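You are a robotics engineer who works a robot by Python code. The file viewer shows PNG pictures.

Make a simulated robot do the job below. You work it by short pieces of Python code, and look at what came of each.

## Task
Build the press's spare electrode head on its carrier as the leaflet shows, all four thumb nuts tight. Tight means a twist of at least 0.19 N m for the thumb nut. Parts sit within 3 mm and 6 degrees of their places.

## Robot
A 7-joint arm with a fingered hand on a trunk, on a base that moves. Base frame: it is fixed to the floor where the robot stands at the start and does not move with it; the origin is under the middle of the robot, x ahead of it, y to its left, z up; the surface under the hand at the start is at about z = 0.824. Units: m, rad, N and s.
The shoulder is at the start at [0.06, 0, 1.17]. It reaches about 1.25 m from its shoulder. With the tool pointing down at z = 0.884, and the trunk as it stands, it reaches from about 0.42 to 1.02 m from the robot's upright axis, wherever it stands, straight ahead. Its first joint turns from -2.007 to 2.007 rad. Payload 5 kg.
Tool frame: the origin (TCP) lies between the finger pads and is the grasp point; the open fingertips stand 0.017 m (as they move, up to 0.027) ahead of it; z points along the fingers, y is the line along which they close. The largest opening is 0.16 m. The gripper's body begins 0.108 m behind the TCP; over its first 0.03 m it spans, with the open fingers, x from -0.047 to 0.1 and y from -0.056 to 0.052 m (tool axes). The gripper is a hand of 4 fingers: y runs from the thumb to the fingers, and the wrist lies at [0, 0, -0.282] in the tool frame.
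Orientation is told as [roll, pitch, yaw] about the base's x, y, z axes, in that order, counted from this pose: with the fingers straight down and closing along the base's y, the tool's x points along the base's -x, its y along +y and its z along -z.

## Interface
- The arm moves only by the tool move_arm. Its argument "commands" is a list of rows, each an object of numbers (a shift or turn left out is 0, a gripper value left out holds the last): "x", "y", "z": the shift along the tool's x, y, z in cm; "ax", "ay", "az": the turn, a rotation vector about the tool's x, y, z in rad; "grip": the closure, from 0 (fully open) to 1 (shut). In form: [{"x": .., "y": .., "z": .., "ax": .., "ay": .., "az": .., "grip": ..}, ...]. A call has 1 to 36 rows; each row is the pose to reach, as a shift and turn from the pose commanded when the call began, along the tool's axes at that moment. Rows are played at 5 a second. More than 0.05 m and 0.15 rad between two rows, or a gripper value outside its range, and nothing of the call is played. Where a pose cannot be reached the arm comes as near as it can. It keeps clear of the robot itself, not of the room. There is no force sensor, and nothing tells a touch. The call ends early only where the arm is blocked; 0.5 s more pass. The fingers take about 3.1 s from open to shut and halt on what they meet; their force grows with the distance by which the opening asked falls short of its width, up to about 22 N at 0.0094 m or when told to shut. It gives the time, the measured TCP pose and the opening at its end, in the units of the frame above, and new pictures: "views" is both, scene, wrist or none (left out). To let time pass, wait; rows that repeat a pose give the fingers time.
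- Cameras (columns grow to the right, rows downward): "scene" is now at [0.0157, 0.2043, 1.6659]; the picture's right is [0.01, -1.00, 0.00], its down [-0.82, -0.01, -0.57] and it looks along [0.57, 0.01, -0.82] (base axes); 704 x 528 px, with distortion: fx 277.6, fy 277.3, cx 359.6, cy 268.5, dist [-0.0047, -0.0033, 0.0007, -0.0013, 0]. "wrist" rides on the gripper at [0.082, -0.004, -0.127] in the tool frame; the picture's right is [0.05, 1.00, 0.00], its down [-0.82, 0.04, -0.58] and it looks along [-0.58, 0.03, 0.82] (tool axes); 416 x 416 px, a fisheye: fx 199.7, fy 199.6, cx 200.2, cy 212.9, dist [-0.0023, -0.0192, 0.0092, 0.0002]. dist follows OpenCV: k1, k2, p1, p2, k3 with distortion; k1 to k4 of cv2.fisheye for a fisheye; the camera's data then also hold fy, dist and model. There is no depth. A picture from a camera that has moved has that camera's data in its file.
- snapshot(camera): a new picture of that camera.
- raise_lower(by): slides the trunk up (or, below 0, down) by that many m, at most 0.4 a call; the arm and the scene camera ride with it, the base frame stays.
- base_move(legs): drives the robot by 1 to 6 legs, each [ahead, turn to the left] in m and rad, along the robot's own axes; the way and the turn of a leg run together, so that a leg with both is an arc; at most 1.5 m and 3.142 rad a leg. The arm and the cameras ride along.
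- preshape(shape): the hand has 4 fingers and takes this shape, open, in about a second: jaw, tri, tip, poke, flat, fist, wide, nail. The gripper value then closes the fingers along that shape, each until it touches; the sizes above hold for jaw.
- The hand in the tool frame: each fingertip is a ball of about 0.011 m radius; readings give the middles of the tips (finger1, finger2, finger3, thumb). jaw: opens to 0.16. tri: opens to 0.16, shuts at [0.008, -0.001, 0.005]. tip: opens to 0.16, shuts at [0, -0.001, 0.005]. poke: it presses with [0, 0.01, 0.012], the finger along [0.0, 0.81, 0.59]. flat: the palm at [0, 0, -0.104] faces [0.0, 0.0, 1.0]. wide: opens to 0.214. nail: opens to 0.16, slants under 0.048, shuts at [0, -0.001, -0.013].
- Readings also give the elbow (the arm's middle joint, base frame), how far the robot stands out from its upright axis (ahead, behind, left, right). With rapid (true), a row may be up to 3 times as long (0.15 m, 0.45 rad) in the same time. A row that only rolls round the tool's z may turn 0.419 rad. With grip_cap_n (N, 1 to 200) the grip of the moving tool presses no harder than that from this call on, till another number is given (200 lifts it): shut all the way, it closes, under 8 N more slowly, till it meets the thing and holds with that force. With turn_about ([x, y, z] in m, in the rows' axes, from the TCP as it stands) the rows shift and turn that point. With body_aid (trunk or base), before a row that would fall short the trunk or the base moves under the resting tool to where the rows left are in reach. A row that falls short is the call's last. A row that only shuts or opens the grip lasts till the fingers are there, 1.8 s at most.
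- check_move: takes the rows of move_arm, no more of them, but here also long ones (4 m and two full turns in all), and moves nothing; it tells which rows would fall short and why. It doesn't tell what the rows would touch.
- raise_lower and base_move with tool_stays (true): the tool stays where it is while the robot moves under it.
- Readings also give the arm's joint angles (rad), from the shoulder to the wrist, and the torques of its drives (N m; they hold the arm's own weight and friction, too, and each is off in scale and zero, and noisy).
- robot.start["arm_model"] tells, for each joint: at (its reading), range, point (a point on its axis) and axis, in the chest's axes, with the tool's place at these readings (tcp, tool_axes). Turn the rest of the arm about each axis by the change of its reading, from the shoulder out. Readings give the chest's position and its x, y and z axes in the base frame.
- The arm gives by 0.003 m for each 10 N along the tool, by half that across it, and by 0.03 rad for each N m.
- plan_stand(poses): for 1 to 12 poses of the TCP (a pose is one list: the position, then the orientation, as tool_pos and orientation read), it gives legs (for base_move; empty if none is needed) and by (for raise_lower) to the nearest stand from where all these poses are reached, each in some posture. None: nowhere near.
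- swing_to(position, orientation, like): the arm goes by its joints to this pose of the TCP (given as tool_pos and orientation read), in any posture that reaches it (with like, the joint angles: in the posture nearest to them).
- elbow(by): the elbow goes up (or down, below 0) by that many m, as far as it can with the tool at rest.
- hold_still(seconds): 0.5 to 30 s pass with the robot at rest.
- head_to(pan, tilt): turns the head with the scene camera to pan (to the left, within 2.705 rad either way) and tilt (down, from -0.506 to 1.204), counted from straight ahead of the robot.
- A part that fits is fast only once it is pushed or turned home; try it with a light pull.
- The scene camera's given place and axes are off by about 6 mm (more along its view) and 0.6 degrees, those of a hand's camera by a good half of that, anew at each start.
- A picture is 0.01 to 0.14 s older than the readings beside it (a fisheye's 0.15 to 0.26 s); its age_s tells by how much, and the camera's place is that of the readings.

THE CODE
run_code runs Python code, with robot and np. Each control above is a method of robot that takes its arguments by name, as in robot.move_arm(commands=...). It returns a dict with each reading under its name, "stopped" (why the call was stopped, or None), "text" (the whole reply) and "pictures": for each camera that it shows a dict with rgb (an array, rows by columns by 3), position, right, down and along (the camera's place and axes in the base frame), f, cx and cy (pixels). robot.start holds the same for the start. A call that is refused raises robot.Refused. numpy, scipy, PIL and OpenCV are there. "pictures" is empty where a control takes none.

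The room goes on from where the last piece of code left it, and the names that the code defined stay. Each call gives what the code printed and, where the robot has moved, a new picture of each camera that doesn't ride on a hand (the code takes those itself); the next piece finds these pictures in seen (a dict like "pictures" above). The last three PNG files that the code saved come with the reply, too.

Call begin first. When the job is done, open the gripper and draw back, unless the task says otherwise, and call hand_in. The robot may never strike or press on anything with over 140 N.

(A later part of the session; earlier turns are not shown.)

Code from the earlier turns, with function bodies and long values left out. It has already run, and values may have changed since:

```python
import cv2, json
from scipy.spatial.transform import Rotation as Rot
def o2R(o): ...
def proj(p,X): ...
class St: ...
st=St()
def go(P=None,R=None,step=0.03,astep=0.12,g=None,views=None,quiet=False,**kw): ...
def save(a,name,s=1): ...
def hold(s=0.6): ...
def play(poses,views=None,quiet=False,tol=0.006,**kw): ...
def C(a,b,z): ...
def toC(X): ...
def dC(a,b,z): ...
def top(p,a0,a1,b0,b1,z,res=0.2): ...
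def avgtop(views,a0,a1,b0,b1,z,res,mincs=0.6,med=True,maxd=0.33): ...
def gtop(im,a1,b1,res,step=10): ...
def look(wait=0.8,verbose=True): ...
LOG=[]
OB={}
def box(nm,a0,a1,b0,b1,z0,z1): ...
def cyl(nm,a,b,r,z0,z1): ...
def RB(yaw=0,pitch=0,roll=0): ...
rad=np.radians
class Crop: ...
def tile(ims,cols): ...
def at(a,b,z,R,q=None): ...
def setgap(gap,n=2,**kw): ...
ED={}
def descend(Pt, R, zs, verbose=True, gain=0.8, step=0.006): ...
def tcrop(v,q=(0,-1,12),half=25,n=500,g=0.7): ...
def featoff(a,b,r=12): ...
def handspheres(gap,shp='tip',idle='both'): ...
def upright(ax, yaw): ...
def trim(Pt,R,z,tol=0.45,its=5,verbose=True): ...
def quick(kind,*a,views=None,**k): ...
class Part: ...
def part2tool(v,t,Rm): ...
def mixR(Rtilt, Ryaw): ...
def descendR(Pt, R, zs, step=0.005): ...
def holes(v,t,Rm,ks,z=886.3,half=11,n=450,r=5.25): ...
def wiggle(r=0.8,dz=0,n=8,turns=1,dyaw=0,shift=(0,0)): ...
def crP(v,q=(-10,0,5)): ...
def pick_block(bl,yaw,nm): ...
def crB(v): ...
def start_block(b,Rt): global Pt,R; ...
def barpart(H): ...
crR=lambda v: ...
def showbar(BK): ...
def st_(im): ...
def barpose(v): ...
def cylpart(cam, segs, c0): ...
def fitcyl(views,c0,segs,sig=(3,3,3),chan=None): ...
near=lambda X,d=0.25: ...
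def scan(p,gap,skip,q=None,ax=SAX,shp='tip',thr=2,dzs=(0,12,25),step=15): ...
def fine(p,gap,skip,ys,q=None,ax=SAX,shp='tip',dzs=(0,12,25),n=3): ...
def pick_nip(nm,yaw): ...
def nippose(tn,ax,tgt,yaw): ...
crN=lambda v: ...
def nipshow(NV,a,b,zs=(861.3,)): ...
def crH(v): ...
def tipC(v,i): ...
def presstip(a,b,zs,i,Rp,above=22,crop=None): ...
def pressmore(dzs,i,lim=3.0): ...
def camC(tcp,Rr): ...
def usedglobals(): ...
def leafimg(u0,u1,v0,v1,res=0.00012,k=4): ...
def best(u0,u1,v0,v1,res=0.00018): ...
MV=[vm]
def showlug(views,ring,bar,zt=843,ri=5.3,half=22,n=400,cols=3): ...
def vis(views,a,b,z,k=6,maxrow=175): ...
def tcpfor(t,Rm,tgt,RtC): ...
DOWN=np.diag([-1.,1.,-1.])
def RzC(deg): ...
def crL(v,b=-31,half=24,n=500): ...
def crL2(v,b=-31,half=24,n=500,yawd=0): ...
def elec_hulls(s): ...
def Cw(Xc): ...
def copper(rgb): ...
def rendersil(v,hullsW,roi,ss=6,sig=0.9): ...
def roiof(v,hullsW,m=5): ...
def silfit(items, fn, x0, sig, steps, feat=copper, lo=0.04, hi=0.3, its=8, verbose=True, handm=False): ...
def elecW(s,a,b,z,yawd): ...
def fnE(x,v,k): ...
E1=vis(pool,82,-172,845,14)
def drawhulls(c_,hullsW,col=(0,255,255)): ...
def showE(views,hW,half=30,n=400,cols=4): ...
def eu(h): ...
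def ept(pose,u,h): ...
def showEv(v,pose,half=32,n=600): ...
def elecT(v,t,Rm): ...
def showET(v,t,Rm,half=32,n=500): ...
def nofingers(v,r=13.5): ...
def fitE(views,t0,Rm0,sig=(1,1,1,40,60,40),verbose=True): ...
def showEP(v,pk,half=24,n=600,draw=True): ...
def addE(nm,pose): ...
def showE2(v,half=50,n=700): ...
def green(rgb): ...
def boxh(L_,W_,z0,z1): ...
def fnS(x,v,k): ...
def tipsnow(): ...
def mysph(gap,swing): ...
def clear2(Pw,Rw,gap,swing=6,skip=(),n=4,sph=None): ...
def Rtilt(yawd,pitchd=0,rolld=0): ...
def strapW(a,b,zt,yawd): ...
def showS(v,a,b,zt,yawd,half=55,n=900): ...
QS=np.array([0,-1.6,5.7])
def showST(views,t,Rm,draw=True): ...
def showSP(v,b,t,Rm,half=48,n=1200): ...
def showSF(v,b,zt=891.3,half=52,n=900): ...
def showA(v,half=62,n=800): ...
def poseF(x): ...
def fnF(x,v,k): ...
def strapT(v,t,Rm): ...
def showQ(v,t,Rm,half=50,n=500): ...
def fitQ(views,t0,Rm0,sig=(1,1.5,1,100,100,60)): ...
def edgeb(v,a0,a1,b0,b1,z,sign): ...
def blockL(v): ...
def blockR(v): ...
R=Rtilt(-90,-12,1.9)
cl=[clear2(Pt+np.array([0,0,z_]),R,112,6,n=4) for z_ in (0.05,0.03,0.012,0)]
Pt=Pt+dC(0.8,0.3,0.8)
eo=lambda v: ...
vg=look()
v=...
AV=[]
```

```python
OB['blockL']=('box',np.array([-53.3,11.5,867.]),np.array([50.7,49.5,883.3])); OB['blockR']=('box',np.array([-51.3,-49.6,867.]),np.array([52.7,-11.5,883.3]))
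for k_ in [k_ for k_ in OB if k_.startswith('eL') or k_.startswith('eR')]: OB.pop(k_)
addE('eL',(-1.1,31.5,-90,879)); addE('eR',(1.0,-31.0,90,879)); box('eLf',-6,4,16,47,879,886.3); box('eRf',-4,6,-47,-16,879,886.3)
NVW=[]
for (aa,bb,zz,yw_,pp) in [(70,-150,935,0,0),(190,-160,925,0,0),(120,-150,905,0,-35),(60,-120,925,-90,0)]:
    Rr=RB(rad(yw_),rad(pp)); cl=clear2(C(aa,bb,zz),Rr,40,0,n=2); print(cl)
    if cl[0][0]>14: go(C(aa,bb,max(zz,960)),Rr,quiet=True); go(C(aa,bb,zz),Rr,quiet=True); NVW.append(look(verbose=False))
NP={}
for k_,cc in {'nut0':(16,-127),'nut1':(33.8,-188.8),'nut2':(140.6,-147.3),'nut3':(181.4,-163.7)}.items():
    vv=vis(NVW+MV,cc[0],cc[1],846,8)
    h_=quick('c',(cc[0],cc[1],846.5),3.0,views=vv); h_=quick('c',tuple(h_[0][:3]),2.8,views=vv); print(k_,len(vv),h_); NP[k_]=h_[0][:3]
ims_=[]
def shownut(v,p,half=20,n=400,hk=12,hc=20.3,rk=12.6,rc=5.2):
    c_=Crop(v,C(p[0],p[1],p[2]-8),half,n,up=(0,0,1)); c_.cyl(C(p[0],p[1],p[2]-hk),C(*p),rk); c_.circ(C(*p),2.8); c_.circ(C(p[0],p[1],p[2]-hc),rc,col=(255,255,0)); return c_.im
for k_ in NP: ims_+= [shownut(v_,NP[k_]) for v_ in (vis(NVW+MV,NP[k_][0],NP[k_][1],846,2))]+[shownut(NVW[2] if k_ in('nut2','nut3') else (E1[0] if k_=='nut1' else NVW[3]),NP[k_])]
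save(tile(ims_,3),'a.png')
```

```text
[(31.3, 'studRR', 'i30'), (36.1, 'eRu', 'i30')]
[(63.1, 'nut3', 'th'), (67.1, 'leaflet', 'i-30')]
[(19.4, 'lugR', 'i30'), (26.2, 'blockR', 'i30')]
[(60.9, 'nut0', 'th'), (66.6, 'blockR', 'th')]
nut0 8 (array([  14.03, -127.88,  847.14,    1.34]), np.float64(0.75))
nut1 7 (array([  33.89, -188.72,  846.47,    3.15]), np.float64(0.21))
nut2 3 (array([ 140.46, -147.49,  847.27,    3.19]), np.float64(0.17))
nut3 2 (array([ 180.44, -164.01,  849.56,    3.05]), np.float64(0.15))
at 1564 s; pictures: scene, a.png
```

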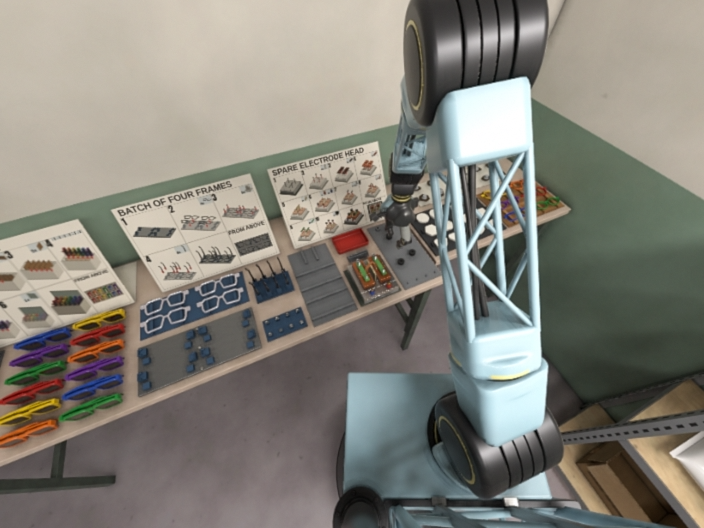

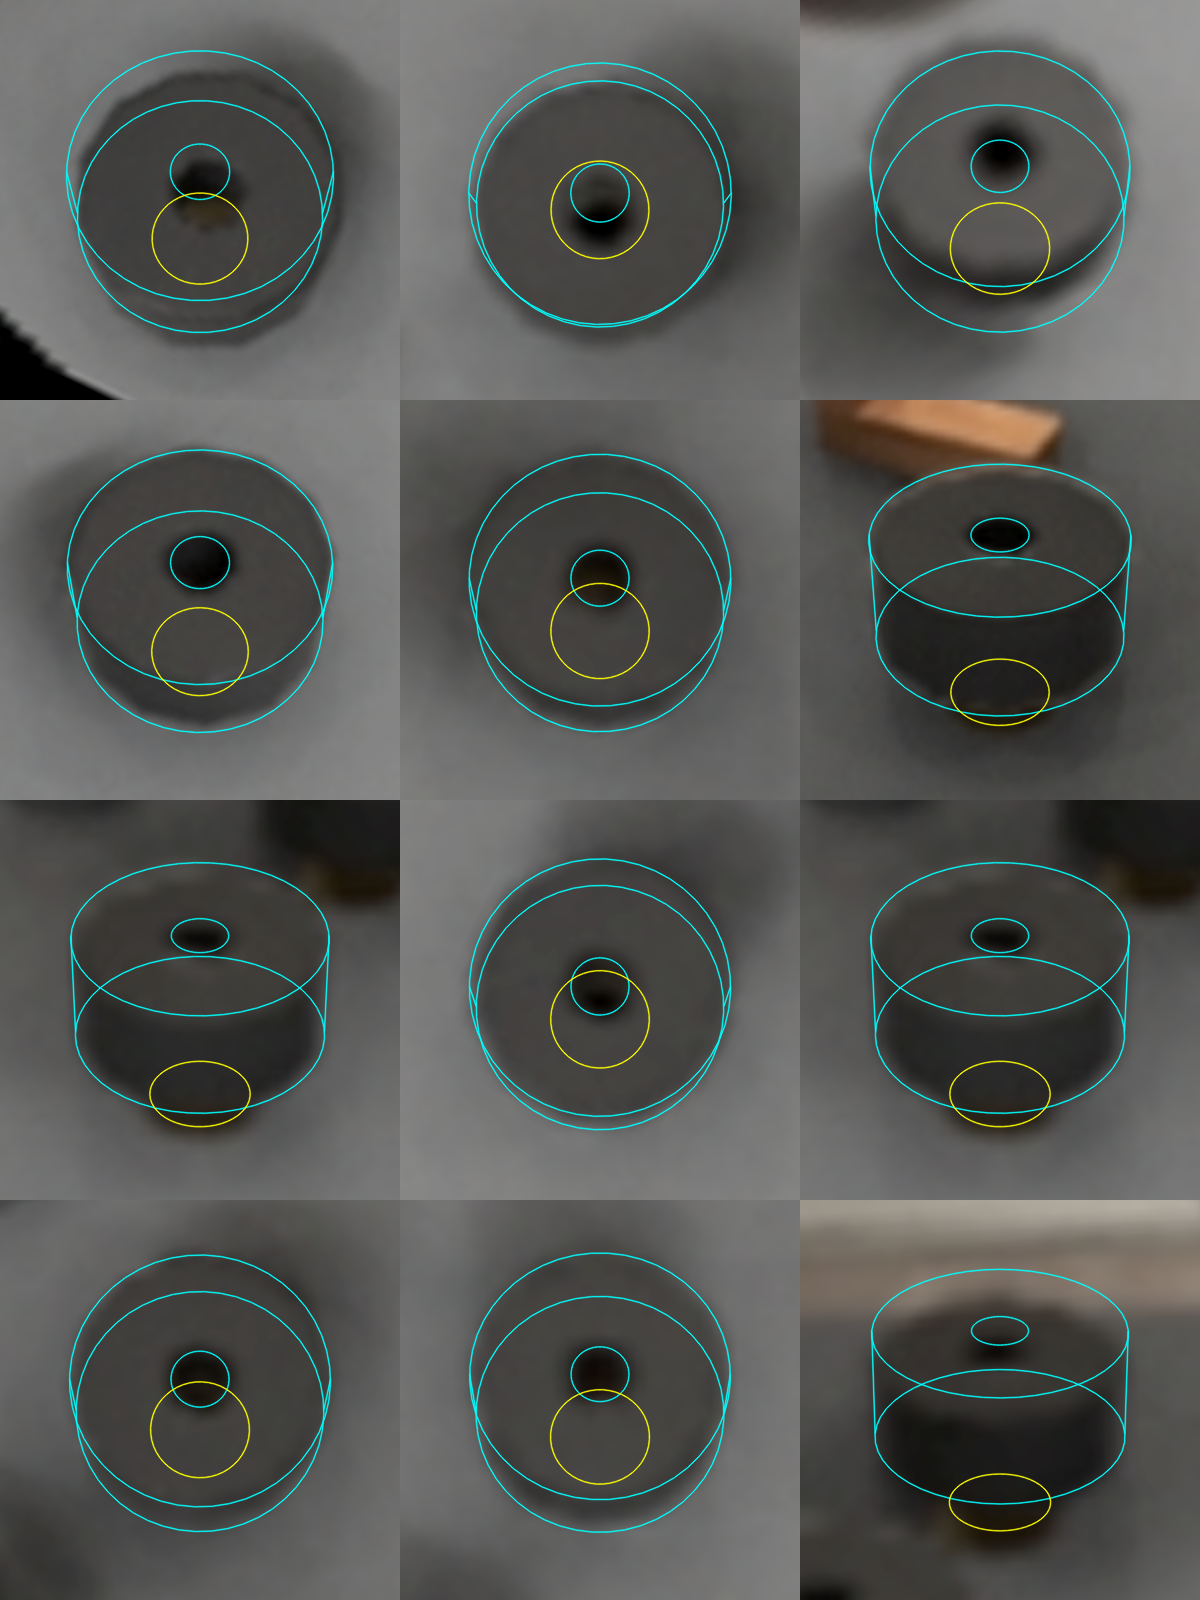

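```python
vv=vis(NVW+MV,14,-126,846,8)
h_=quick('c',(14,-125.8,846.3),3.0,views=vv); print(h_); h_=quick('c',tuple(h_[0][:3]),3.0,views=vv); print(h_)
print(quick('c',tuple(h_[0][:3]),12.4,views=vv))
NP['nut0']=np.array([h_[0][0],h_[0][1],846.3]); NP['nut1']=np.array([33.85,-188.75,846.3]); NP['nut2']=np.array([140.6,-147.3,846.3]); NP['nut3']=np.array([181.4,-163.7,846.3])
for k_,p_ in NP.items(): cyl(k_,p_[0],p_[1],12.7,826,846.5)
save(tile([shownut(v_,NP['nut0'],hk=11) for v_ in vv[:6]],3),'a.png')
STUDP={'FL':(-30,31.2),'FR':(-30,-31.1),'RL':(30,31.2),'RR':(30,-31.1)}
def nsph(gap,swing):
    S_,lab=mysph(gap,swing)
    # narrow pinch: distal links slant more
    keep=[i_ for i_,l_ in enumerate(lab) if l_ not in ('f0','th')]
    out=[(S_[i_],lab[i_]) for i_ in keep]
    S2,l2=handspheres(gap,'tip')
    for s_,l_ in zip(S2,l2):
        if l_=='f0': out.append((np.array(s_),l_))
        if l_=='th': out.append((np.array(s_)+np.array([0,0,0,1.0]),l_))
    return np.array([o_[0] for o_ in out]),[o_[1] for o_ in out]
S2,l2=handspheres(22,'tip'); print(np.round([s_ for s_,l_ in zip(S2,l2) if l_=='f0'][::7],0), np.round([s_ for s_,l_ in zip(S2,l2) if l_=='th'][::7],0))
QN=np.array([0,-1.5,5.2])
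for k_,(aa,bb) in STUDP.items():
    print(k_)
    rows_=[]
    for yw_ in range(-270,91,10):
        Rr=Rtilt(yw_,0,4); Pq=at(aa,bb,909.5,Rr,QN)
        c1_=clear2(Pq,Rr,22,skip=('stud'+k_,),n=1,sph=nsph(22,6))[0]; c2_=clear2(Pq,Rr,32,skip=('stud'+k_,),n=1,sph=nsph(32,6))[0]
        rows_.append('%d:%.0f/%.0f%s'%(yw_,c1_[0],c2_[0],'' if min(c1_[0],c2_[0])>3 else '('+(c1_ if c1_[0]<c2_[0] else c2_)[1]+')'))
    print('  '.join(rows_))
```

```text
(array([  13.22, -126.05,  843.07,    2.24]), np.float64(0.36))
(array([  12.96, -129.59,  846.34,    3.01]), np.float64(0.28))
(array([  13.16, -129.73,  846.34,   12.69]), np.float64(0.4))
[[  0.  21.   6.  11.]
 [  0.  40. -15.  12.]
 [  0.  53. -47.  13.]
 [  0.  44. -97.  14.]] [[  0. -23.   4.  12.]
 [  0. -35. -18.  13.]
 [  0. -55. -49.  14.]
 [  0. -44. -98.  15.]]
FL
-270:-3/-4(eLp)  -260:0/-0(eLp)  -250:4/4  -240:5/5  -230:6/7  -220:7/8  -210:5/4  -200:3/2(barrier)  -190:2/0(barrier)  -180:2/0(barrier)  -170:2/0(barrier)  -160:2/1(barrier)  -150:-3/-4(eRu)  -140:-9/-10(eLu)  -130:-11/-13(eLu)  -120:-9/-12(eLt)  -110:-6/-9(eLt)  -100:-4/-6(eLp)  -90:-1/-2(eLp)  -80:2/2(eLp)  -70:6/6  -60:7/8  -50:7/9  -40:6/5  -30:3/2(barrier)  -20:1/-1(barrier)  -10:-0/-3(barrier)  0:-0/-3(barrier)  10:-0/-3(barrier)  20:1/-2(barrier)  30:-5/-5(eLu)  40:-10/-12(eLu)  50:-11/-14(eLu)  60:-10/-13(eLt)  70:-7/-11(eLt)  80:-5/-8(eLp)  90:-3/-4(eLp)
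FR
-270:-1/-4(eRp)  -260:-4/-7(eRp)  -250:-6/-9(eRt)  -240:-8/-12(eRt)  -230:-10/-13(eRu)  -220:-8/-10(eRu)  -210:-4/-7(eLu)  -200:0/-2(barrier)  -190:-0/-3(barrier)  -180:-0/-3(barrier)  -170:-0/-3(barrier)  -160:1/-2(barrier)  -150:3/1(barrier)  -140:6/5  -130:7/9  -120:7/8  -110:7/7  -100:3/3(eRp)  -90:0/-1(eRp)  -80:-2/-5(eRp)  -70:-5/-8(eRt)  -60:-8/-11(eRt)  -50:-10/-12(eRu)  -40:-7/-8(eLu)  -30:-4/-6(eLu)  -20:1/0(eLu)  -10:2/0(barrier)  0:2/0(barrier)  10:2/0(barrier)  20:3/2(barrier)  30:5/4  40:7/8  50:6/6  60:5/5  70:5/4  80:2/0(eRp)  90:-1/-4(eRp)
RL
-270:-2/-2(eLp)  -260:-2/-5(eLp)  -250:-6/-8(eLt)  -240:-8/-11(eLt)  -230:-10/-13(eLu)  -220:-7/-8(eRu)  -210:-4/-6(eRu)  -200:1/1(eRu)  -190:2/0(barrier)  -180:2/0(barrier)  -170:2/0(barrier)  -160:3/2(barrier)  -150:5/4  -140:6/8  -130:4/7  -120:3/5(lugL)  -110:2/4(lugL)  -100:1/0(eLp)  -90:-2/-4(eLp)  -80:-4/-7(eLp)  -70:-7/-10(eLt)  -60:-8/-12(eLt)  -50:-10/-13(eLu)  -40:-8/-10(eLu)  -30:-4/-6(eRu)  -20:0/-2(barrier)  -10:-0/-3(barrier)  0:-0/-3(barrier)  10:-0/-3(barrier)  20:1/-1(barrier)  30:3/2(barrier)  40:4/5  50:2/4(lugL)  60:-0/2(lugL)  70:-1/0(lugL)  80:-2/-0(lugL)  90:-2/-2(eLp)
RR
-270:-2/-2(eRp)  -260:-2/-0(lugR)  -250:-1/0(lugR)  -240:-0/2(lugR)  -230:2/4(lugR)  -220:4/5  -210:3/1(barrier)  -200:1/-2(barrier)  -190:-0/-3(barrier)  -180:-0/-3(barrier)  -170:-0/-3(barrier)  -160:0/-2(barrier)  -150:-5/-5(eRu)  -140:-9/-12(eRu)  -130:-11/-14(eRu)  -120:-9/-13(eRt)  -110:-7/-10(eRt)  -100:-5/-8(eRp)  -90:-2/-4(eRp)  -80:1/0(eRp)  -70:2/4(lugR)  -60:3/5(lugR)  -50:4/6  -40:6/8  -30:5/4  -20:3/2(barrier)  -10:2/0(barrier)  0:2/0(barrier)  10:2/0(barrier)  20:2/1(barrier)  30:-3/-4(eLu)  40:-9/-10(eRu)  50:-10/-13(eRu)  60:-8/-12(eRt)  70:-6/-9(eRt)  80:-3/-5(eRp)  90:-2/-2(eRp)
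at 1564 s; pictures: a.png
```

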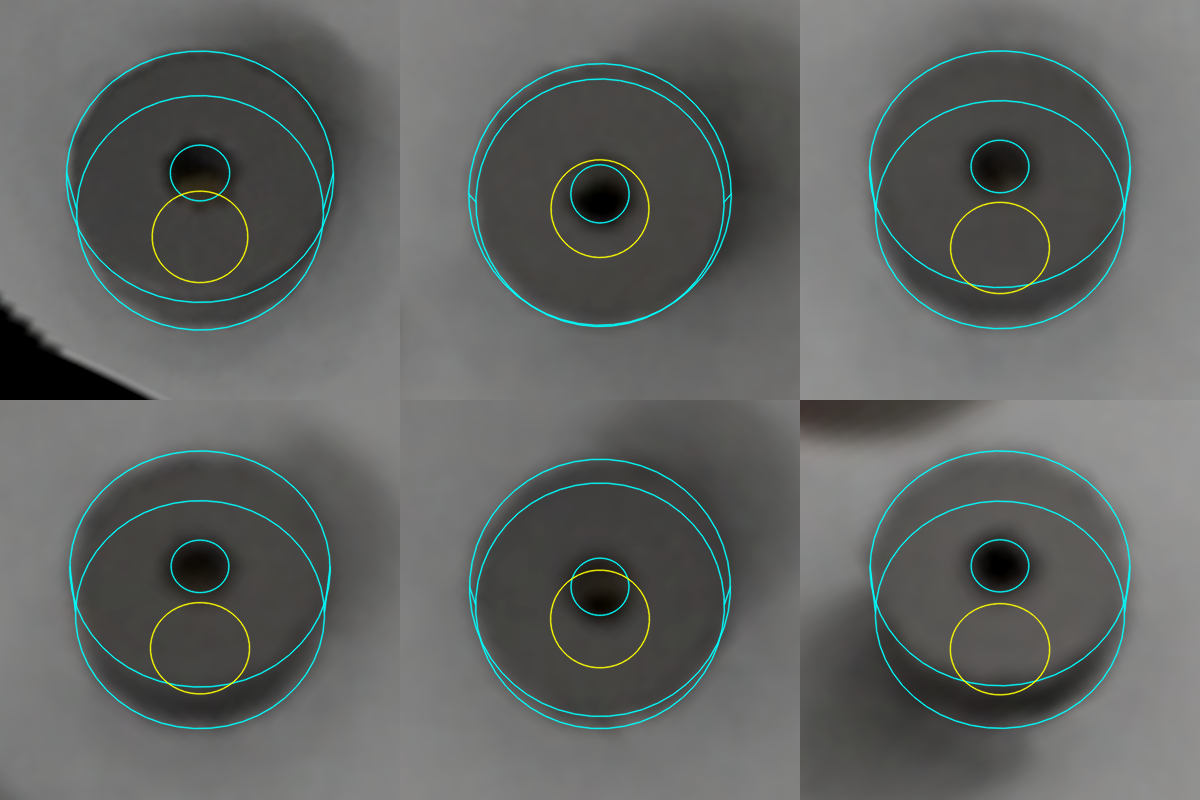

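```python
for k_,p_ in NP.items():
    rows_=[]
    for yw_ in range(-270,76,15):
        Rr=Rtilt(yw_,0,4.5); Pq=at(p_[0],p_[1],843.3,Rr,QN)
        c1_=clear2(Pq,Rr,35,skip=(k_,'table'),n=1,sph=nsph(35,0))[0]; c2_=clear2(Pq,Rr,22,skip=(k_,'table'),n=1,sph=nsph(22,6))[0]
        c_=c1_ if c1_[0]<c2_[0] else c2_
        if c_[0]>3: rows_.append('%d:%.0f(%s)'%(yw_,c_[0],c_[1]))
    print(k_,'  '.join(rows_))
for k_,(aa,bb) in STUDP.items():
  for zz in (924,916,911):
    rows_=[]
    for yw_ in range(-270,91,10):
        Rr=Rtilt(yw_,0,4.5); Pq=at(aa,bb,zz,Rr,QN)
        c_=min(clear2(Pq,Rr,22,skip=('stud'+k_,),n=1,sph=nsph(22,6))[0][0],clear2(Pq,Rr,30,skip=('stud'+k_,),n=1,sph=nsph(30,6))[0][0])
        if c_>3.5: rows_.append('%d:%.0f'%(yw_,c_))
    print(k_,zz,' '.join(rows_))
```

```text
nut0 -270:7(pin1)  -240:6(pin1)  -210:5(pin2)  -195:8(blockR)  -180:7(blockR)  -165:5(nut1)  -150:6(nut1)  -135:12(nut1)  -120:6(nut2)  -105:7(nut2)  -90:6(nut2)  -75:6(nut2)  -60:4(carrier)
nut1 -240:4(pin3)  -225:8(pin3)  -135:5(lenses)  -120:8(lhold1)  -105:15(nut2)  45:6(pin1)  60:8(pin1)
nut2 -210:18(lhold1)  -195:21(lhold1)  -180:18(nut3)  -165:11(nut3)  -150:4(nut3)
nut3 
FL 924 -270:4 -260:8 -250:11 -240:15 -230:18 -220:19 -210:17 -200:16 -190:15 -180:14 -170:10 -160:5 -90:6 -80:10 -70:14 -60:17 -50:18 -40:16 -30:14 -20:12 -10:12 0:12 10:8 90:4
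FL 916 -250:7 -240:10 -230:12 -220:12 -210:10 -200:8 -190:7 -180:7 -170:7 -80:6 -70:9 -60:12 -50:12 -40:9 -30:6 -20:4 -10:4 0:4 10:4
FL 911 -250:4 -240:6 -230:7 -220:8 -210:6 -70:6 -60:8 -50:8 -40:6
FR 924 -270:4 -200:4 -190:8 -180:12 -170:12 -160:12 -150:13 -140:16 -130:18 -120:18 -110:14 -100:11 -90:7 -20:6 -10:10 0:15 10:15 20:16 30:17 40:19 50:19 60:16 70:12 80:8 90:4
FR 916 -190:4 -180:4 -170:4 -160:4 -150:6 -140:9 -130:12 -120:13 -110:10 -100:6 -10:7 0:7 10:7 20:8 30:10 40:12 50:12 60:11 70:8 80:4
FR 911 -140:6 -130:8 -120:8 -110:8 30:6 40:8 50:7 60:6 70:5
RL 924 -270:6 -200:6 -190:10 -180:15 -170:15 -160:16 -150:17 -140:18 -130:17 -120:15 -110:12 -100:8 -90:4 -20:4 -10:8 0:12 10:12 20:12 30:14 40:15 50:14 60:13 70:13 80:10 90:6
RL 916 -190:7 -180:7 -170:7 -160:8 -150:10 -140:11 -130:10 -120:9 -110:7 -10:4 0:4 10:4 20:4 30:6 40:8 50:7 60:6 70:5 80:5
RL 911 -150:6 -140:8 -130:6 -120:4 40:4
RR 924 -270:6 -260:10 -250:13 -240:13 -230:14 -220:15 -210:13 -200:12 -190:12 -180:12 -170:8 -90:4 -80:8 -70:12 -60:15 -50:17 -40:18 -30:17 -20:16 -10:15 0:15 10:10 20:5 90:6
RR 916 -260:5 -250:5 -240:6 -230:7 -220:8 -210:6 -200:4 -190:4 -180:4 -170:4 -70:7 -60:9 -50:10 -40:12 -30:10 -20:8 -10:7 0:7 10:7
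RR 911 -220:4 -60:4 -50:6 -40:8 -30:6
at 1564 s; pictures: none, as the robot has not moved
```

```python
NUTP=Part([],[((0,0,0),3.05,12,0,360),((0,0,0),12.4,10,-50,50),((0,0,0),12.4,10,130,230),((0,0,11),12.4,10,-50,50)])
def shownutT(v,t,Rm,n=500):
    c_=tcrop(v,(0,-1.5,7),24,n); raw=c_.im.copy(); NUTP.draw(c_,t,Rm); return np.hstack([np.clip((raw/255.)**0.7*255,0,255).astype(np.uint8),c_.im])
def picknut(k,yawd,roll=4.0,cap=14,zg=843.2):
    global Pt,R
    p_=NP[k]; R=Rtilt(yawd,0,roll); Pt=at(p_[0],p_[1],zg,R,QN)
    c1_=clear2(Pt,R,35,skip=(k,'table'),n=2,sph=nsph(35,0)); c2_=clear2(Pt,R,22,skip=(k,'table'),n=2,sph=nsph(22,6)); print(c1_,c2_)
    assert min(c1_[0][0],c2_[0][0])>3
    setgap(35,4)
    go(Pt+np.array([0,0,0.075]),R,quiet=True)
    descend(Pt,R,[45,24,10,3])
    trim(Pt,R,0,tol=0.6,its=3)
    v=LOG[-1]; print([tipC(v,i).round(1) for i in (1,3)],p_)
    if 'nuth'+k[-1] in ED: ED['nuth'+k[-1]]['on']=False
    featoff(p_[0],p_[1],22)
    play([(st.P,st.R,1.0)]*2,grip_cap_n=cap,quiet=True); hold(0.8)
    vg=look(); print([tipC(vg,i).round(1) for i in (1,3)],vg['gap'])
    t0,Rm0=part2tool(v,p_,RzC(yawd)@DOWN)
    go(st.P+np.array([0,0,0.008]),st.R,step=0.003,quiet=True)
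    go(st.P+np.array([0,0,0.04]),st.R,step=0.012,quiet=True)
    vl=look(); print(vl['gap'],t0); OB.pop(k)
    return v,vg,vl,t0,Rm0
go(C(45,-170,965),RB(rad(-100)),quiet=True)
v,vg,vl,tn0,Rn0=picknut('nut1',-105)
print(NUTP.fit([v],tn0,Rn0,sig=(1,1,0.5,30,30,1))[0])
tnut,Rnut=NUTP.fit([vl],tn0,Rn0,sig=(1.5,1.5,0.5,40,25,1))
print(Rnut[:,2],Rn0[:,2])
save(np.vstack([shownutT(v,tn0,Rn0),shownutT(vl,tnut,Rnut)]),'a.png')
```

```text
[(22.2, 'nut3', 'i30'), (26.3, 'nut0', 'th')] [(14.6, 'nut2', 'i30'), (20.6, 'nut3', 'i30')]
gap 0.0338 [[0.0299, 0.1242, -0.0159], [0.0, 0.0285, 0.0055], [-0.0301, 0.123, -0.0148], [0.0, -0.0303, 0.004]]
 z+45.0 true-aim [-0.57  0.07 -0.11] mrad [ 4.2  1.8 -0. ] gap 33.6
 z+24.0 true-aim [-0.12 -0.18 -0.89] mrad [ 5.5  1.1 -0.2] gap 33.6
 z+10.0 true-aim [ 0.31 -0.01  0.17] mrad [ 5.3  1.4 -0.4] gap 33.6
 z+3.0 true-aim [-0.73 -0.23  0.05] mrad [ 4.7  1.6 -0.5] gap 33.6
  trim by [ 0.44  0.14 -0.92] -> [-0.03 -0.24  1.77]
[array([  62.7, -196.8,  846.7]), array([   6. , -181.5,  844.2])] [  33.85 -188.75  846.3 ]
loc n=3/133 TCP [  34.91 -189.24  850.14] sd [0.11 0.06 0.11] -cmd [ 0.77 -0.92 -0.55] rot-cmd [ 3.8  2.  -1.1]
[array([  54.8, -194.8,  844.8]), array([  13.2, -183.3,  845.1])] 19.7
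loc n=3/159 TCP [  35.07 -189.01  897.73] sd [0.12 0.09 0.13] -cmd [ 0.93 -0.69 -0.96] rot-cmd [ 4.2  0.6 -0.2]
19.7 [ 0.2312 -1.4301  3.8714]
fit t [-0.06 -1.58  4.21] d [ -0.3  -0.1   0.3 -14.3   0.5  -0. ] sd [ 0.2  0.1  0.4 21.7 13.3  1. ] n 41 res 0.20
[-0.0554 -1.5799  4.2063]
fit t [-0.21 -0.46  3.91] d [-0.4  1.   0.  13.5 19.1  0. ] sd [ 0.2  0.1  0.4 23.4 12.7  1. ] n 40 res 0.15
[ 0.0163 -0.08    0.9967] [-0.0027 -0.0666  0.9978]
at 1582 s; pictures: scene, a.png
```

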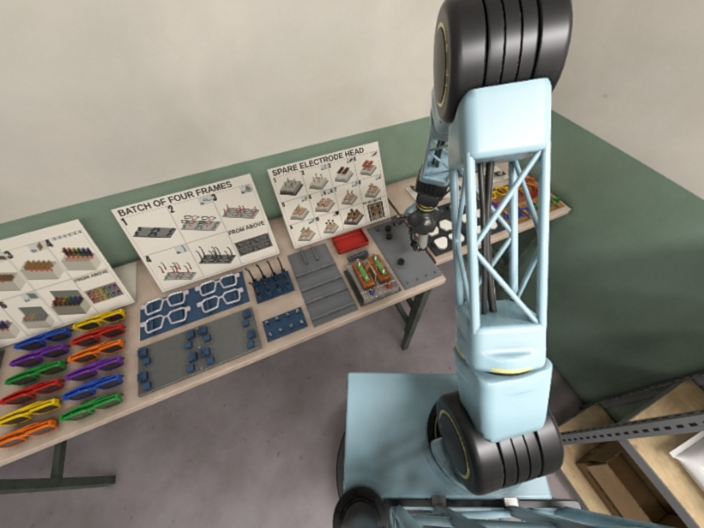

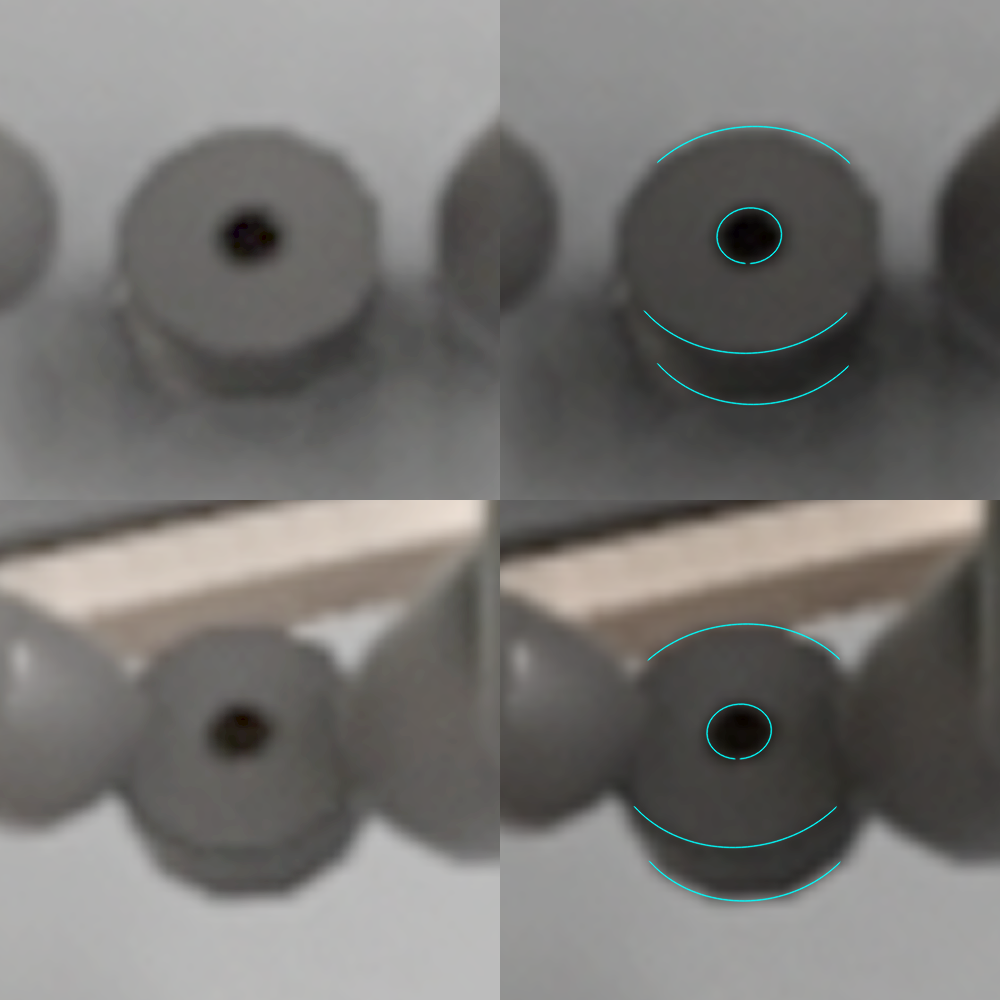

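```python
def overlay_sph(v,S_,lab,names=('f0','th'),sc=3):
    im_=cv2.resize(np.clip((v['rgb']/255.)**0.7*255,0,255).astype(np.uint8),None,fx=sc,fy=sc,interpolation=cv2.INTER_CUBIC)
    for s_,l_ in list(zip(S_,lab))[::2]:
        if l_ in names and s_[2]>-70:
            X_=v['Pt']+v['Rt']@s_[:3]/1000; d_=X_-np.array(v['position']); d_/=np.linalg.norm(d_)
            e1=np.cross(d_,[0,0,1.]); e1/=np.linalg.norm(e1); e2=np.cross(d_,e1)
            th_=np.linspace(0,2*np.pi,30); pts_=X_+(np.outer(np.cos(th_),e1)+np.outer(np.sin(th_),e2))*s_[3]/1000
            uv_=(proj(v,pts_)+0.5)*sc; cv2.polylines(im_,[uv_.astype(np.int32)],True,(0,255,255),1)
    return im_[450:1000,150:1150]
S_,lab=nsph(20,6)
save(np.vstack([overlay_sph(vl,S_,lab),overlay_sph(vl,S_,lab,names=())]),'a.png')
print(np.array(vl['tips'])*1000)
```

```text
[[ 30.7 102.    1.5]
 [ -0.2  20.2   6.7]
 [-30.   98.1   3.1]
 [  0.1 -22.8   3.5]]
at 1582 s; pictures: a.png
```

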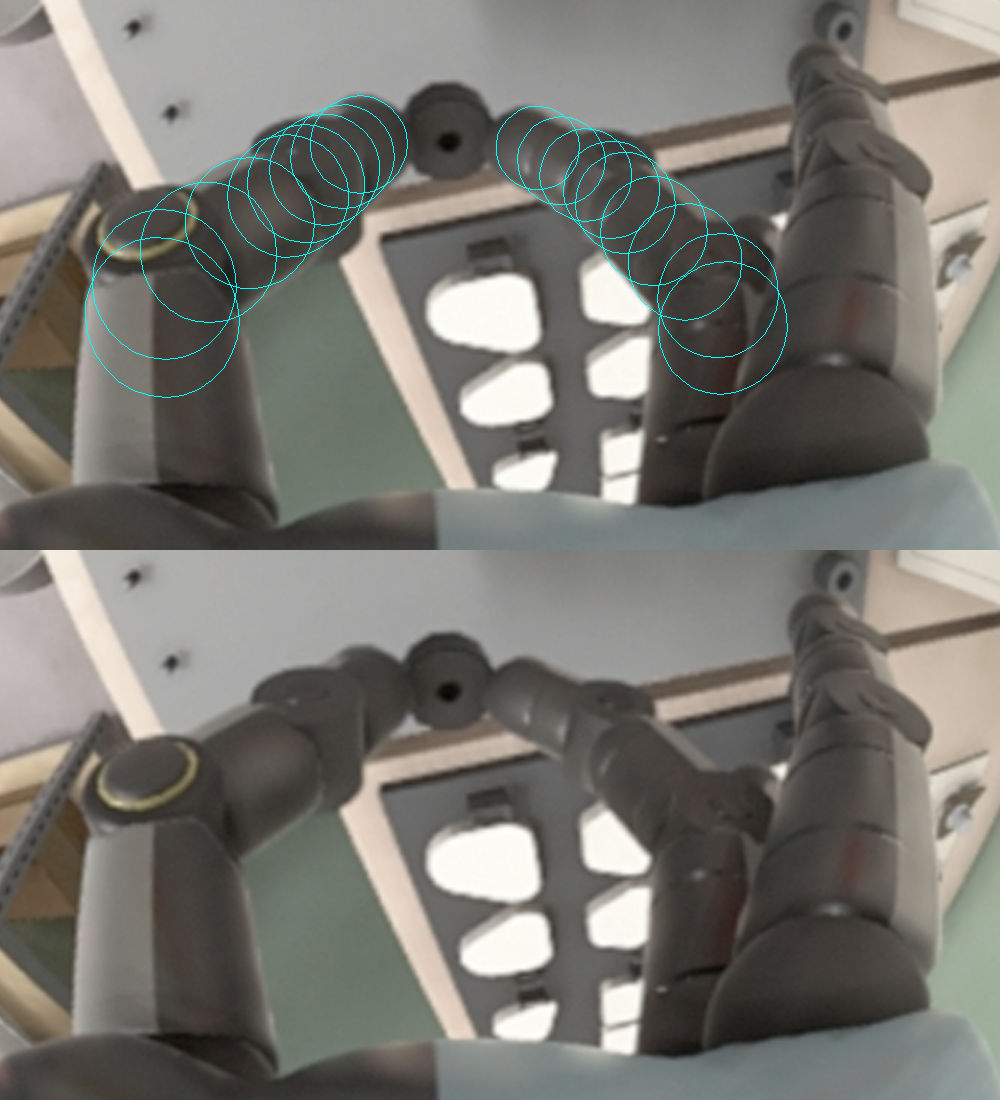

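```python
class NS: pass
ns=NS(); ns.t=np.array([-0.15,-0.46,3.9]); ns.ax=np.array([0.008,-0.078,1.]); ns.stud='FL'; ns.cal={}
def npose(yawd,ztop,corr=True):
    Rr=upright(ns.ax,rad(yawd)); aa,bb=STUDP[ns.stud]
    Pq=C(aa,bb,ztop)-Rr@ns.t/1000
    if corr and ns.cal:
        ys=sorted(ns.cal); e_=np.array([np.interp(yawd,ys,[ns.cal[y_][i] for y_ in ys]) for i in range(3)])
        Pq=Pq-dC(*e_)
    return Pq,Rr
def nutC(v): return toC(v['Pt']+v['Rt']@ns.t/1000)
def calib(yaws,ztop):
    ns.cal={}; errs={}
    for y_ in yaws:
        Pq,Rr=npose(y_,ztop,False); go(Pq,Rr,step=0.01,quiet=True); v=look(0.6,verbose=False)
        e_=nutC(v)-np.array([*STUDP[ns.stud],ztop]); errs.setdefault(y_,[]).append(e_); print(y_,e_.round(2),np.round(v['q'],2))
    ns.cal={y_:np.mean(e_,0) for y_,e_ in errs.items()}
go(st.P+np.array([0,0,0.085]),st.R,quiet=True)
go(*npose(-80,975,False),quiet=True)
calib([-80,-50,-20,5,-20,-50,-80,-50,-20,5],945)
print({k_:e_.round(2) for k_,e_ in ns.cal.items()})
v=LOG[-1]; print(NUTP.fit([v],tnut,Rnut,sig=(1.5,1.5,0.5,40,25,1))[0])
c_=Crop(v,C(-30,31.2,925),35,700,up=(0,0,1)); c_.cyl(C(-30,31.2,892),C(-30,31.2,905),3,col=(255,255,0)); save(c_.im,'a.png')
```

```text
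-80 [ 1.66 -1.91 -0.02] [-0.55  0.38 -0.18  2.28  0.2   0.41 -0.41]
-50 [ 0.96 -0.98  0.07] [-0.39  0.39 -0.03  2.27  0.14  0.43 -0.9 ]
-20 [ 0.48 -1.63  0.42] [-0.24  0.4   0.13  2.25  0.04  0.47 -1.33]
5 [-0.3  -1.6  -0.32] [-0.12  0.42  0.26  2.22 -0.05  0.52 -1.69]
-20 [ 0.75 -1.46 -0.08] [-0.22  0.4   0.15  2.24  0.03  0.48 -1.33]
-50 [ 0.79 -1.28 -0.08] [-0.38  0.39 -0.01  2.27  0.13  0.43 -0.89]
-80 [ 1.52 -1.31 -0.31] [-0.57  0.39 -0.21  2.28  0.23  0.42 -0.45]
-50 [ 1.86 -0.43  0.22] [-0.39  0.39 -0.03  2.26  0.14  0.43 -0.9 ]
-20 [ 1.13 -0.86  0.96] [-0.23  0.4   0.13  2.25  0.04  0.47 -1.34]
5 [ 0.23 -1.72  0.43] [-0.12  0.42  0.26  2.22 -0.06  0.51 -1.69]
{-80: array([ 1.59, -1.61, -0.17]), -50: array([ 1.2 , -0.9 ,  0.07]), -20: array([ 0.79, -1.32,  0.43]), 5: array([-0.03, -1.66,  0.05])}
fit t [-0.08 -0.55  3.91] d [ 0.1 -0.1  0.  26.8 -2.1 -0. ] sd [ 0.3  0.2  0.4 27.7 15.9  1. ] n 34 res 0.18
[-0.0752 -0.5456  3.9148]
at 1604 s; pictures: scene, a.png
```

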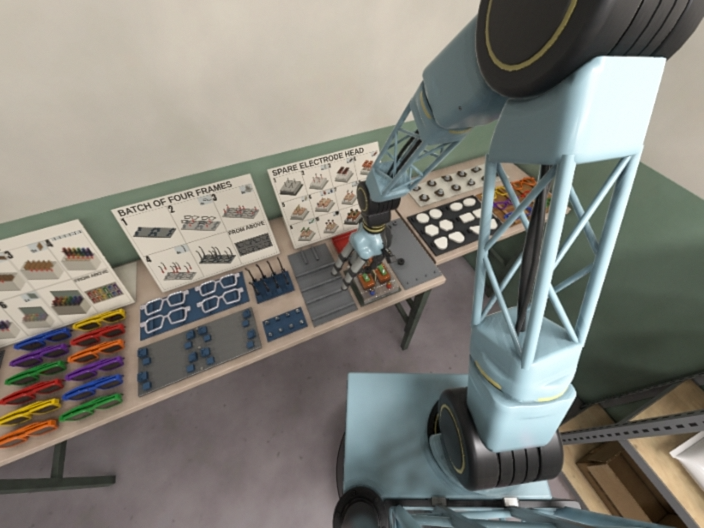

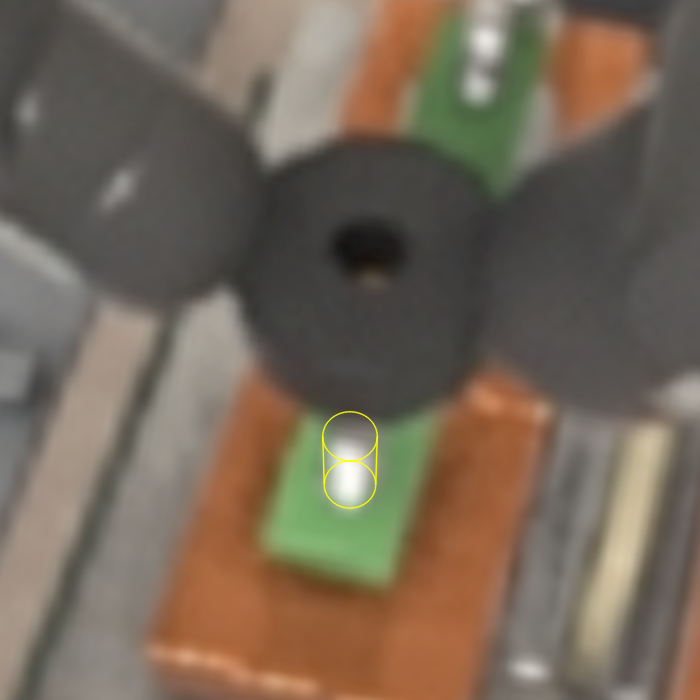

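```python
def nstate(tag,ztop,fit=False):
    v=look(0.6,verbose=False); e_=nutC(v)-np.array([*STUDP[ns.stud],ztop])
    s_='%s cmd %.1f true z %.2f dxy [%.2f %.2f] dz %.2f gap %.1f tq %s'%(tag,ztop,nutC(v)[2],e_[0],e_[1],e_[2],v['gap'],np.round(st.r['joint torques'],2)[[1,3,6]])
    if fit:
        t_,R_=NUTP.fit([v],ns.t,Rnut,sig=(1.5,1.5,1.0,40,40,1),verbose=False); s_+=' inhand %s ax %s'%(t_.round(2),(R_[:,2]*1000).round(0)[:2])
    print(s_); return v,e_
ns.adj=np.zeros(2)
def ngo(yawd,ztop,**kw):
    Pq,Rr=npose(yawd,ztop); go(Pq+dC(ns.adj[0],ns.adj[1],0),Rr,quiet=True,**kw); ns.yaw=yawd; ns.z=ztop
for z_ in (936,932,930):
    ngo(5,z_,step=0.004); v,e_=nstate('',z_,True); ns.adj-=0.5*e_[:2]
for z_ in (928.5,927,925.5,924,922.5,921):
    ngo(5,z_,step=0.002); v,e_=nstate('',z_,True)
    if e_[2]>1.4: break
save(shownutT(v,ns.t,Rnut),'a.png')
```

```text
cmd 936.0 true z 935.00 dxy [0.83 1.30] dz -1.00 gap 20.3 tq [-27.46  -9.83  -0.59] inhand [-0.03 -0.66  3.86] ax [ 13. -95.]
 cmd 932.0 true z 931.45 dxy [0.47 0.40] dz -0.55 gap 20.3 tq [-27.88  -9.97  -0.58] inhand [ 0.05 -0.68  3.96] ax [ -12. -102.]
 cmd 930.0 true z 929.32 dxy [-0.37 0.34] dz -0.68 gap 20.3 tq [-27.74  -9.67  -0.69] inhand [-0.38 -0.7   4.18] ax [  26. -103.]
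 cmd 928.5 true z 927.85 dxy [-0.25 0.62] dz -0.65 gap 20.3 tq [-27.07  -9.57  -0.55] inhand [-0.15 -0.76  4.12] ax [ -6. -96.]
 cmd 927.0 true z 926.26 dxy [-0.39 0.11] dz -0.74 gap 20.3 tq [-27.48  -9.5   -0.65] inhand [-0.33 -0.65  4.27] ax [  1. -94.]
 cmd 925.5 true z 924.73 dxy [-0.12 0.25] dz -0.77 gap 20.3 tq [-28.2   -9.76  -0.6 ] inhand [ 0.22 -0.61  3.74] ax [ -22. -102.]
 cmd 924.0 true z 923.50 dxy [-0.13 0.40] dz -0.50 gap 20.3 tq [-27.15  -9.08  -0.67] inhand [-0.24 -0.65  4.03] ax [  20. -109.]
 cmd 922.5 true z 921.96 dxy [0.04 0.09] dz -0.54 gap 20.3 tq [-28.07  -9.55  -0.59] inhand [ 0.41 -0.56  3.59] ax [-39. -97.]
 cmd 921.0 true z 920.44 dxy [0.80 -0.04] dz -0.56 gap 20.3 tq [-27.69  -9.66  -0.57] inhand [ 0.16 -0.53  3.83] ax [ -12. -100.]
at 1616 s; pictures: scene, a.png
```

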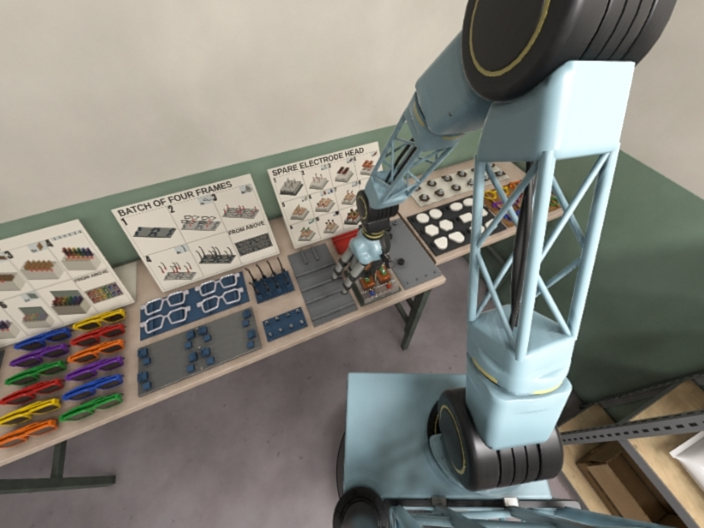

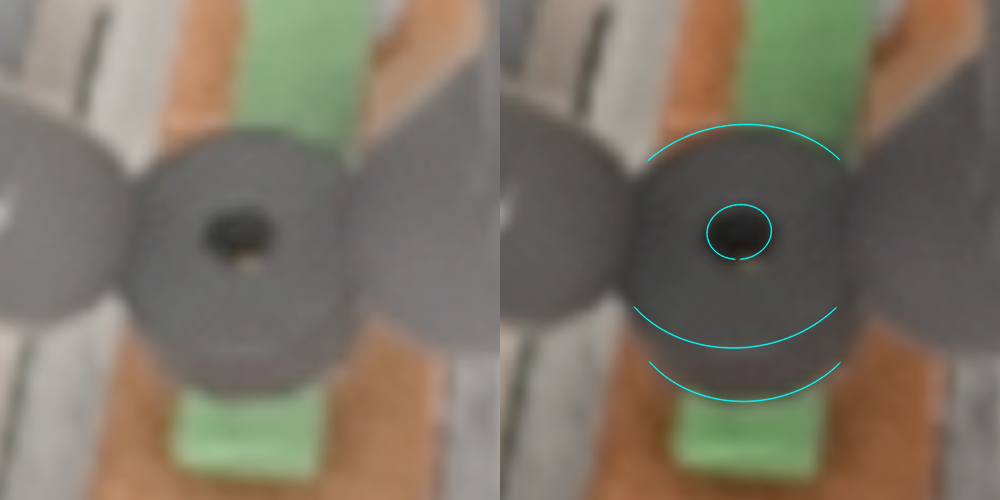

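```python
ns.ax=np.array([0.003,-0.09,1.]); ns.t=np.array([-0.1,-0.6,3.95])
ngo(-25,921,astep=0.1); v,e_=nstate('rot',921,True)
for z_ in (919.7,918.4,917.1,915.8,914.5,913.2,911.9):
    ngo(-25 if z_>915 else -40,z_,step=0.002); v,e_=nstate('',z_,True)
    if e_[2]>0.9: break
save(shownutT(v,ns.t,Rnut),'a.png')
```

```text
rot cmd 921.0 true z 920.70 dxy [-0.57 -0.33] dz -0.30 gap 20.0 tq [-27.2   -9.29  -0.7 ] inhand [ 0.   -0.58  4.11] ax [-39. -79.]
 cmd 919.7 true z 919.54 dxy [-0.28 -0.16] dz -0.16 gap 20.0 tq [-27.54  -9.63  -0.67] inhand [ 0.2  -0.68  4.12] ax [-47. -95.]
 cmd 918.4 true z 918.04 dxy [-0.18 0.05] dz -0.36 gap 20.0 tq [-27.74  -9.41  -0.64] inhand [ 0.41 -0.59  3.88] ax [-47. -98.]
 cmd 917.1 true z 916.66 dxy [0.30 -0.25] dz -0.44 gap 20.2 tq [-27.26  -7.37  -0.67] inhand [-0.1  -0.97  4.02] ax [-21. -73.]
 cmd 915.8 true z 916.32 dxy [0.51 -0.31] dz 0.52 gap 20.2 tq [-26.02  -7.97  -0.61] inhand [-0.07 -0.99  3.82] ax [-15. -64.]
 cmd 914.5 true z 915.97 dxy [0.35 -0.49] dz 1.47 gap 20.6 tq [-25.21  -6.78  -0.59] inhand [-0.25 -0.87  3.81] ax [-12. -55.]
at 1624 s; pictures: scene, a.png
```

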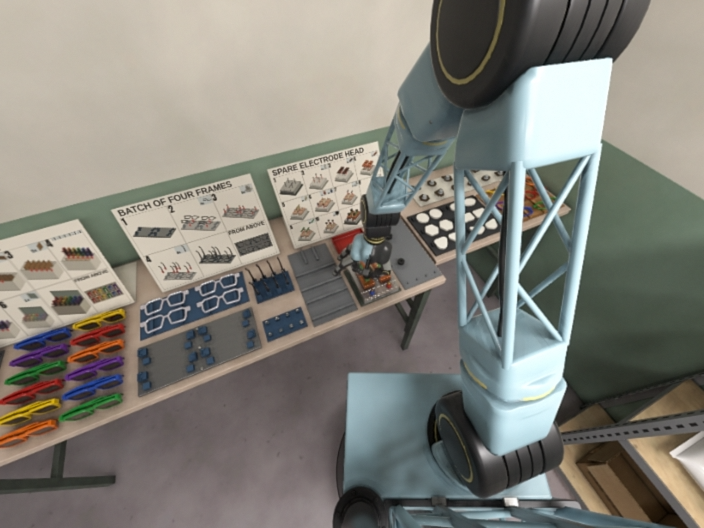

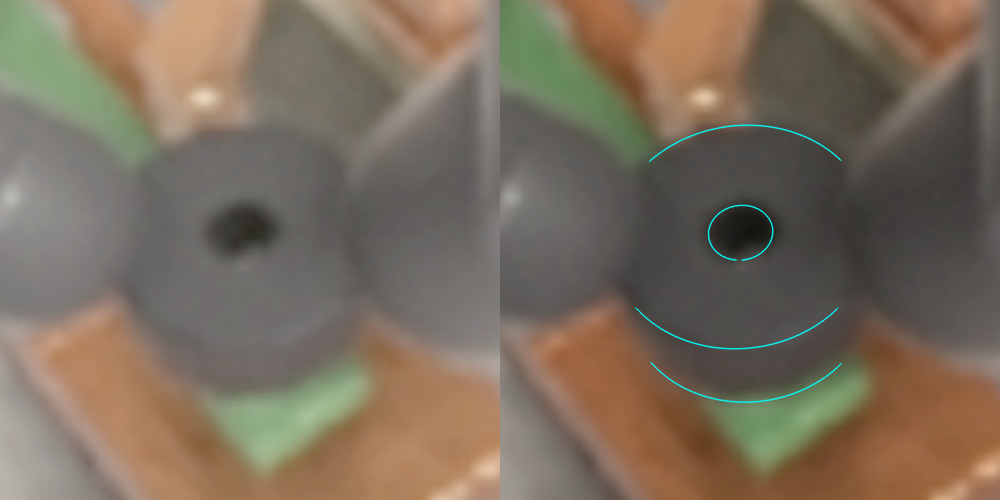

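```python
def yawerr(v): 
    return (Rot.from_matrix(v['Rt']@st.R.T).as_rotvec()[2]*1000, (st.r['orientation'][2]))
def nrep(tag):
    v,e_=nstate(tag,ns.z,True); tp=np.array(v['tips'])*1000
    Rm_=o2R(st.r['orientation']); ye=Rot.from_matrix(Rm_@st.R.T).as_rotvec()[2]*1000
    print('      yaw %d err vis %.1f read %.1f mrad  tips f %s th %s'%(ns.yaw,yawerr(v)[0],ye,tp[1].round(1),tp[3].round(1)))
    return v
ngo(-40,915.3,step=0.002); nrep('a')
ngo(-60,915.2,astep=0.1); nrep('b')
ngo(-78,915.1,astep=0.1); nrep('c')
ngo(-78,917.8,step=0.002); v=nrep('pull')
ngo(-78,916,step=0.002); v2_=nrep('back')
save(np.vstack([shownutT(v,ns.t,Rnut),shownutT(v2_,ns.t,Rnut)]),'a.png')
```

```text
a cmd 915.3 true z 916.08 dxy [0.19 -0.69] dz 0.78 gap 20.5 tq [-25.25  -6.59  -0.64] inhand [-0.21 -0.32  3.74] ax [ -7. -80.]
      yaw -40 err vis 5.0 read 5.2 mrad  tips f [-0.2 19.7  6.2] th [  0.1 -22.8   3.5]
b cmd 915.2 true z 916.41 dxy [-0.00 -0.41] dz 1.21 gap 20.7 tq [-24.89  -7.01  -0.57] inhand [-0.42 -0.38  3.82] ax [ 10. -67.]
      yaw -60 err vis -2.0 read -0.8 mrad  tips f [-0.2 19.7  6.2] th [  0.  -20.5   4. ]
c cmd 915.1 true z 915.46 dxy [-0.47 -0.30] dz 0.36 gap 20.6 tq [-24.95  -7.56  -0.6 ] inhand [ 0.25 -0.33  2.99] ax [  7. -65.]
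      yaw -78 err vis 0.3 read 0.4 mrad  tips f [-0.2 19.7  6.2] th [  0.  -20.5   4. ]
pull cmd 917.8 true z 916.49 dxy [-0.23 -0.33] dz -1.31 gap 20.7 tq [-28.63 -10.39  -0.63] inhand [-0.24 -0.55  4.28] ax [  9. -70.]
      yaw -78 err vis -0.1 read 1.4 mrad  tips f [-0.2 19.7  6.2] th [  0.3 -21.9   4.7]
back cmd 916.0 true z 915.49 dxy [-0.42 -0.27] dz -0.51 gap 20.7 tq [-26.37  -7.69  -0.65] inhand [-0.14 -0.46  3.47] ax [ 21. -71.]
      yaw -78 err vis -0.2 read -0.6 mrad  tips f [-0.2 19.7  6.2] th [  0.3 -21.9   4.7]
at 1631 s; pictures: scene, a.png
```

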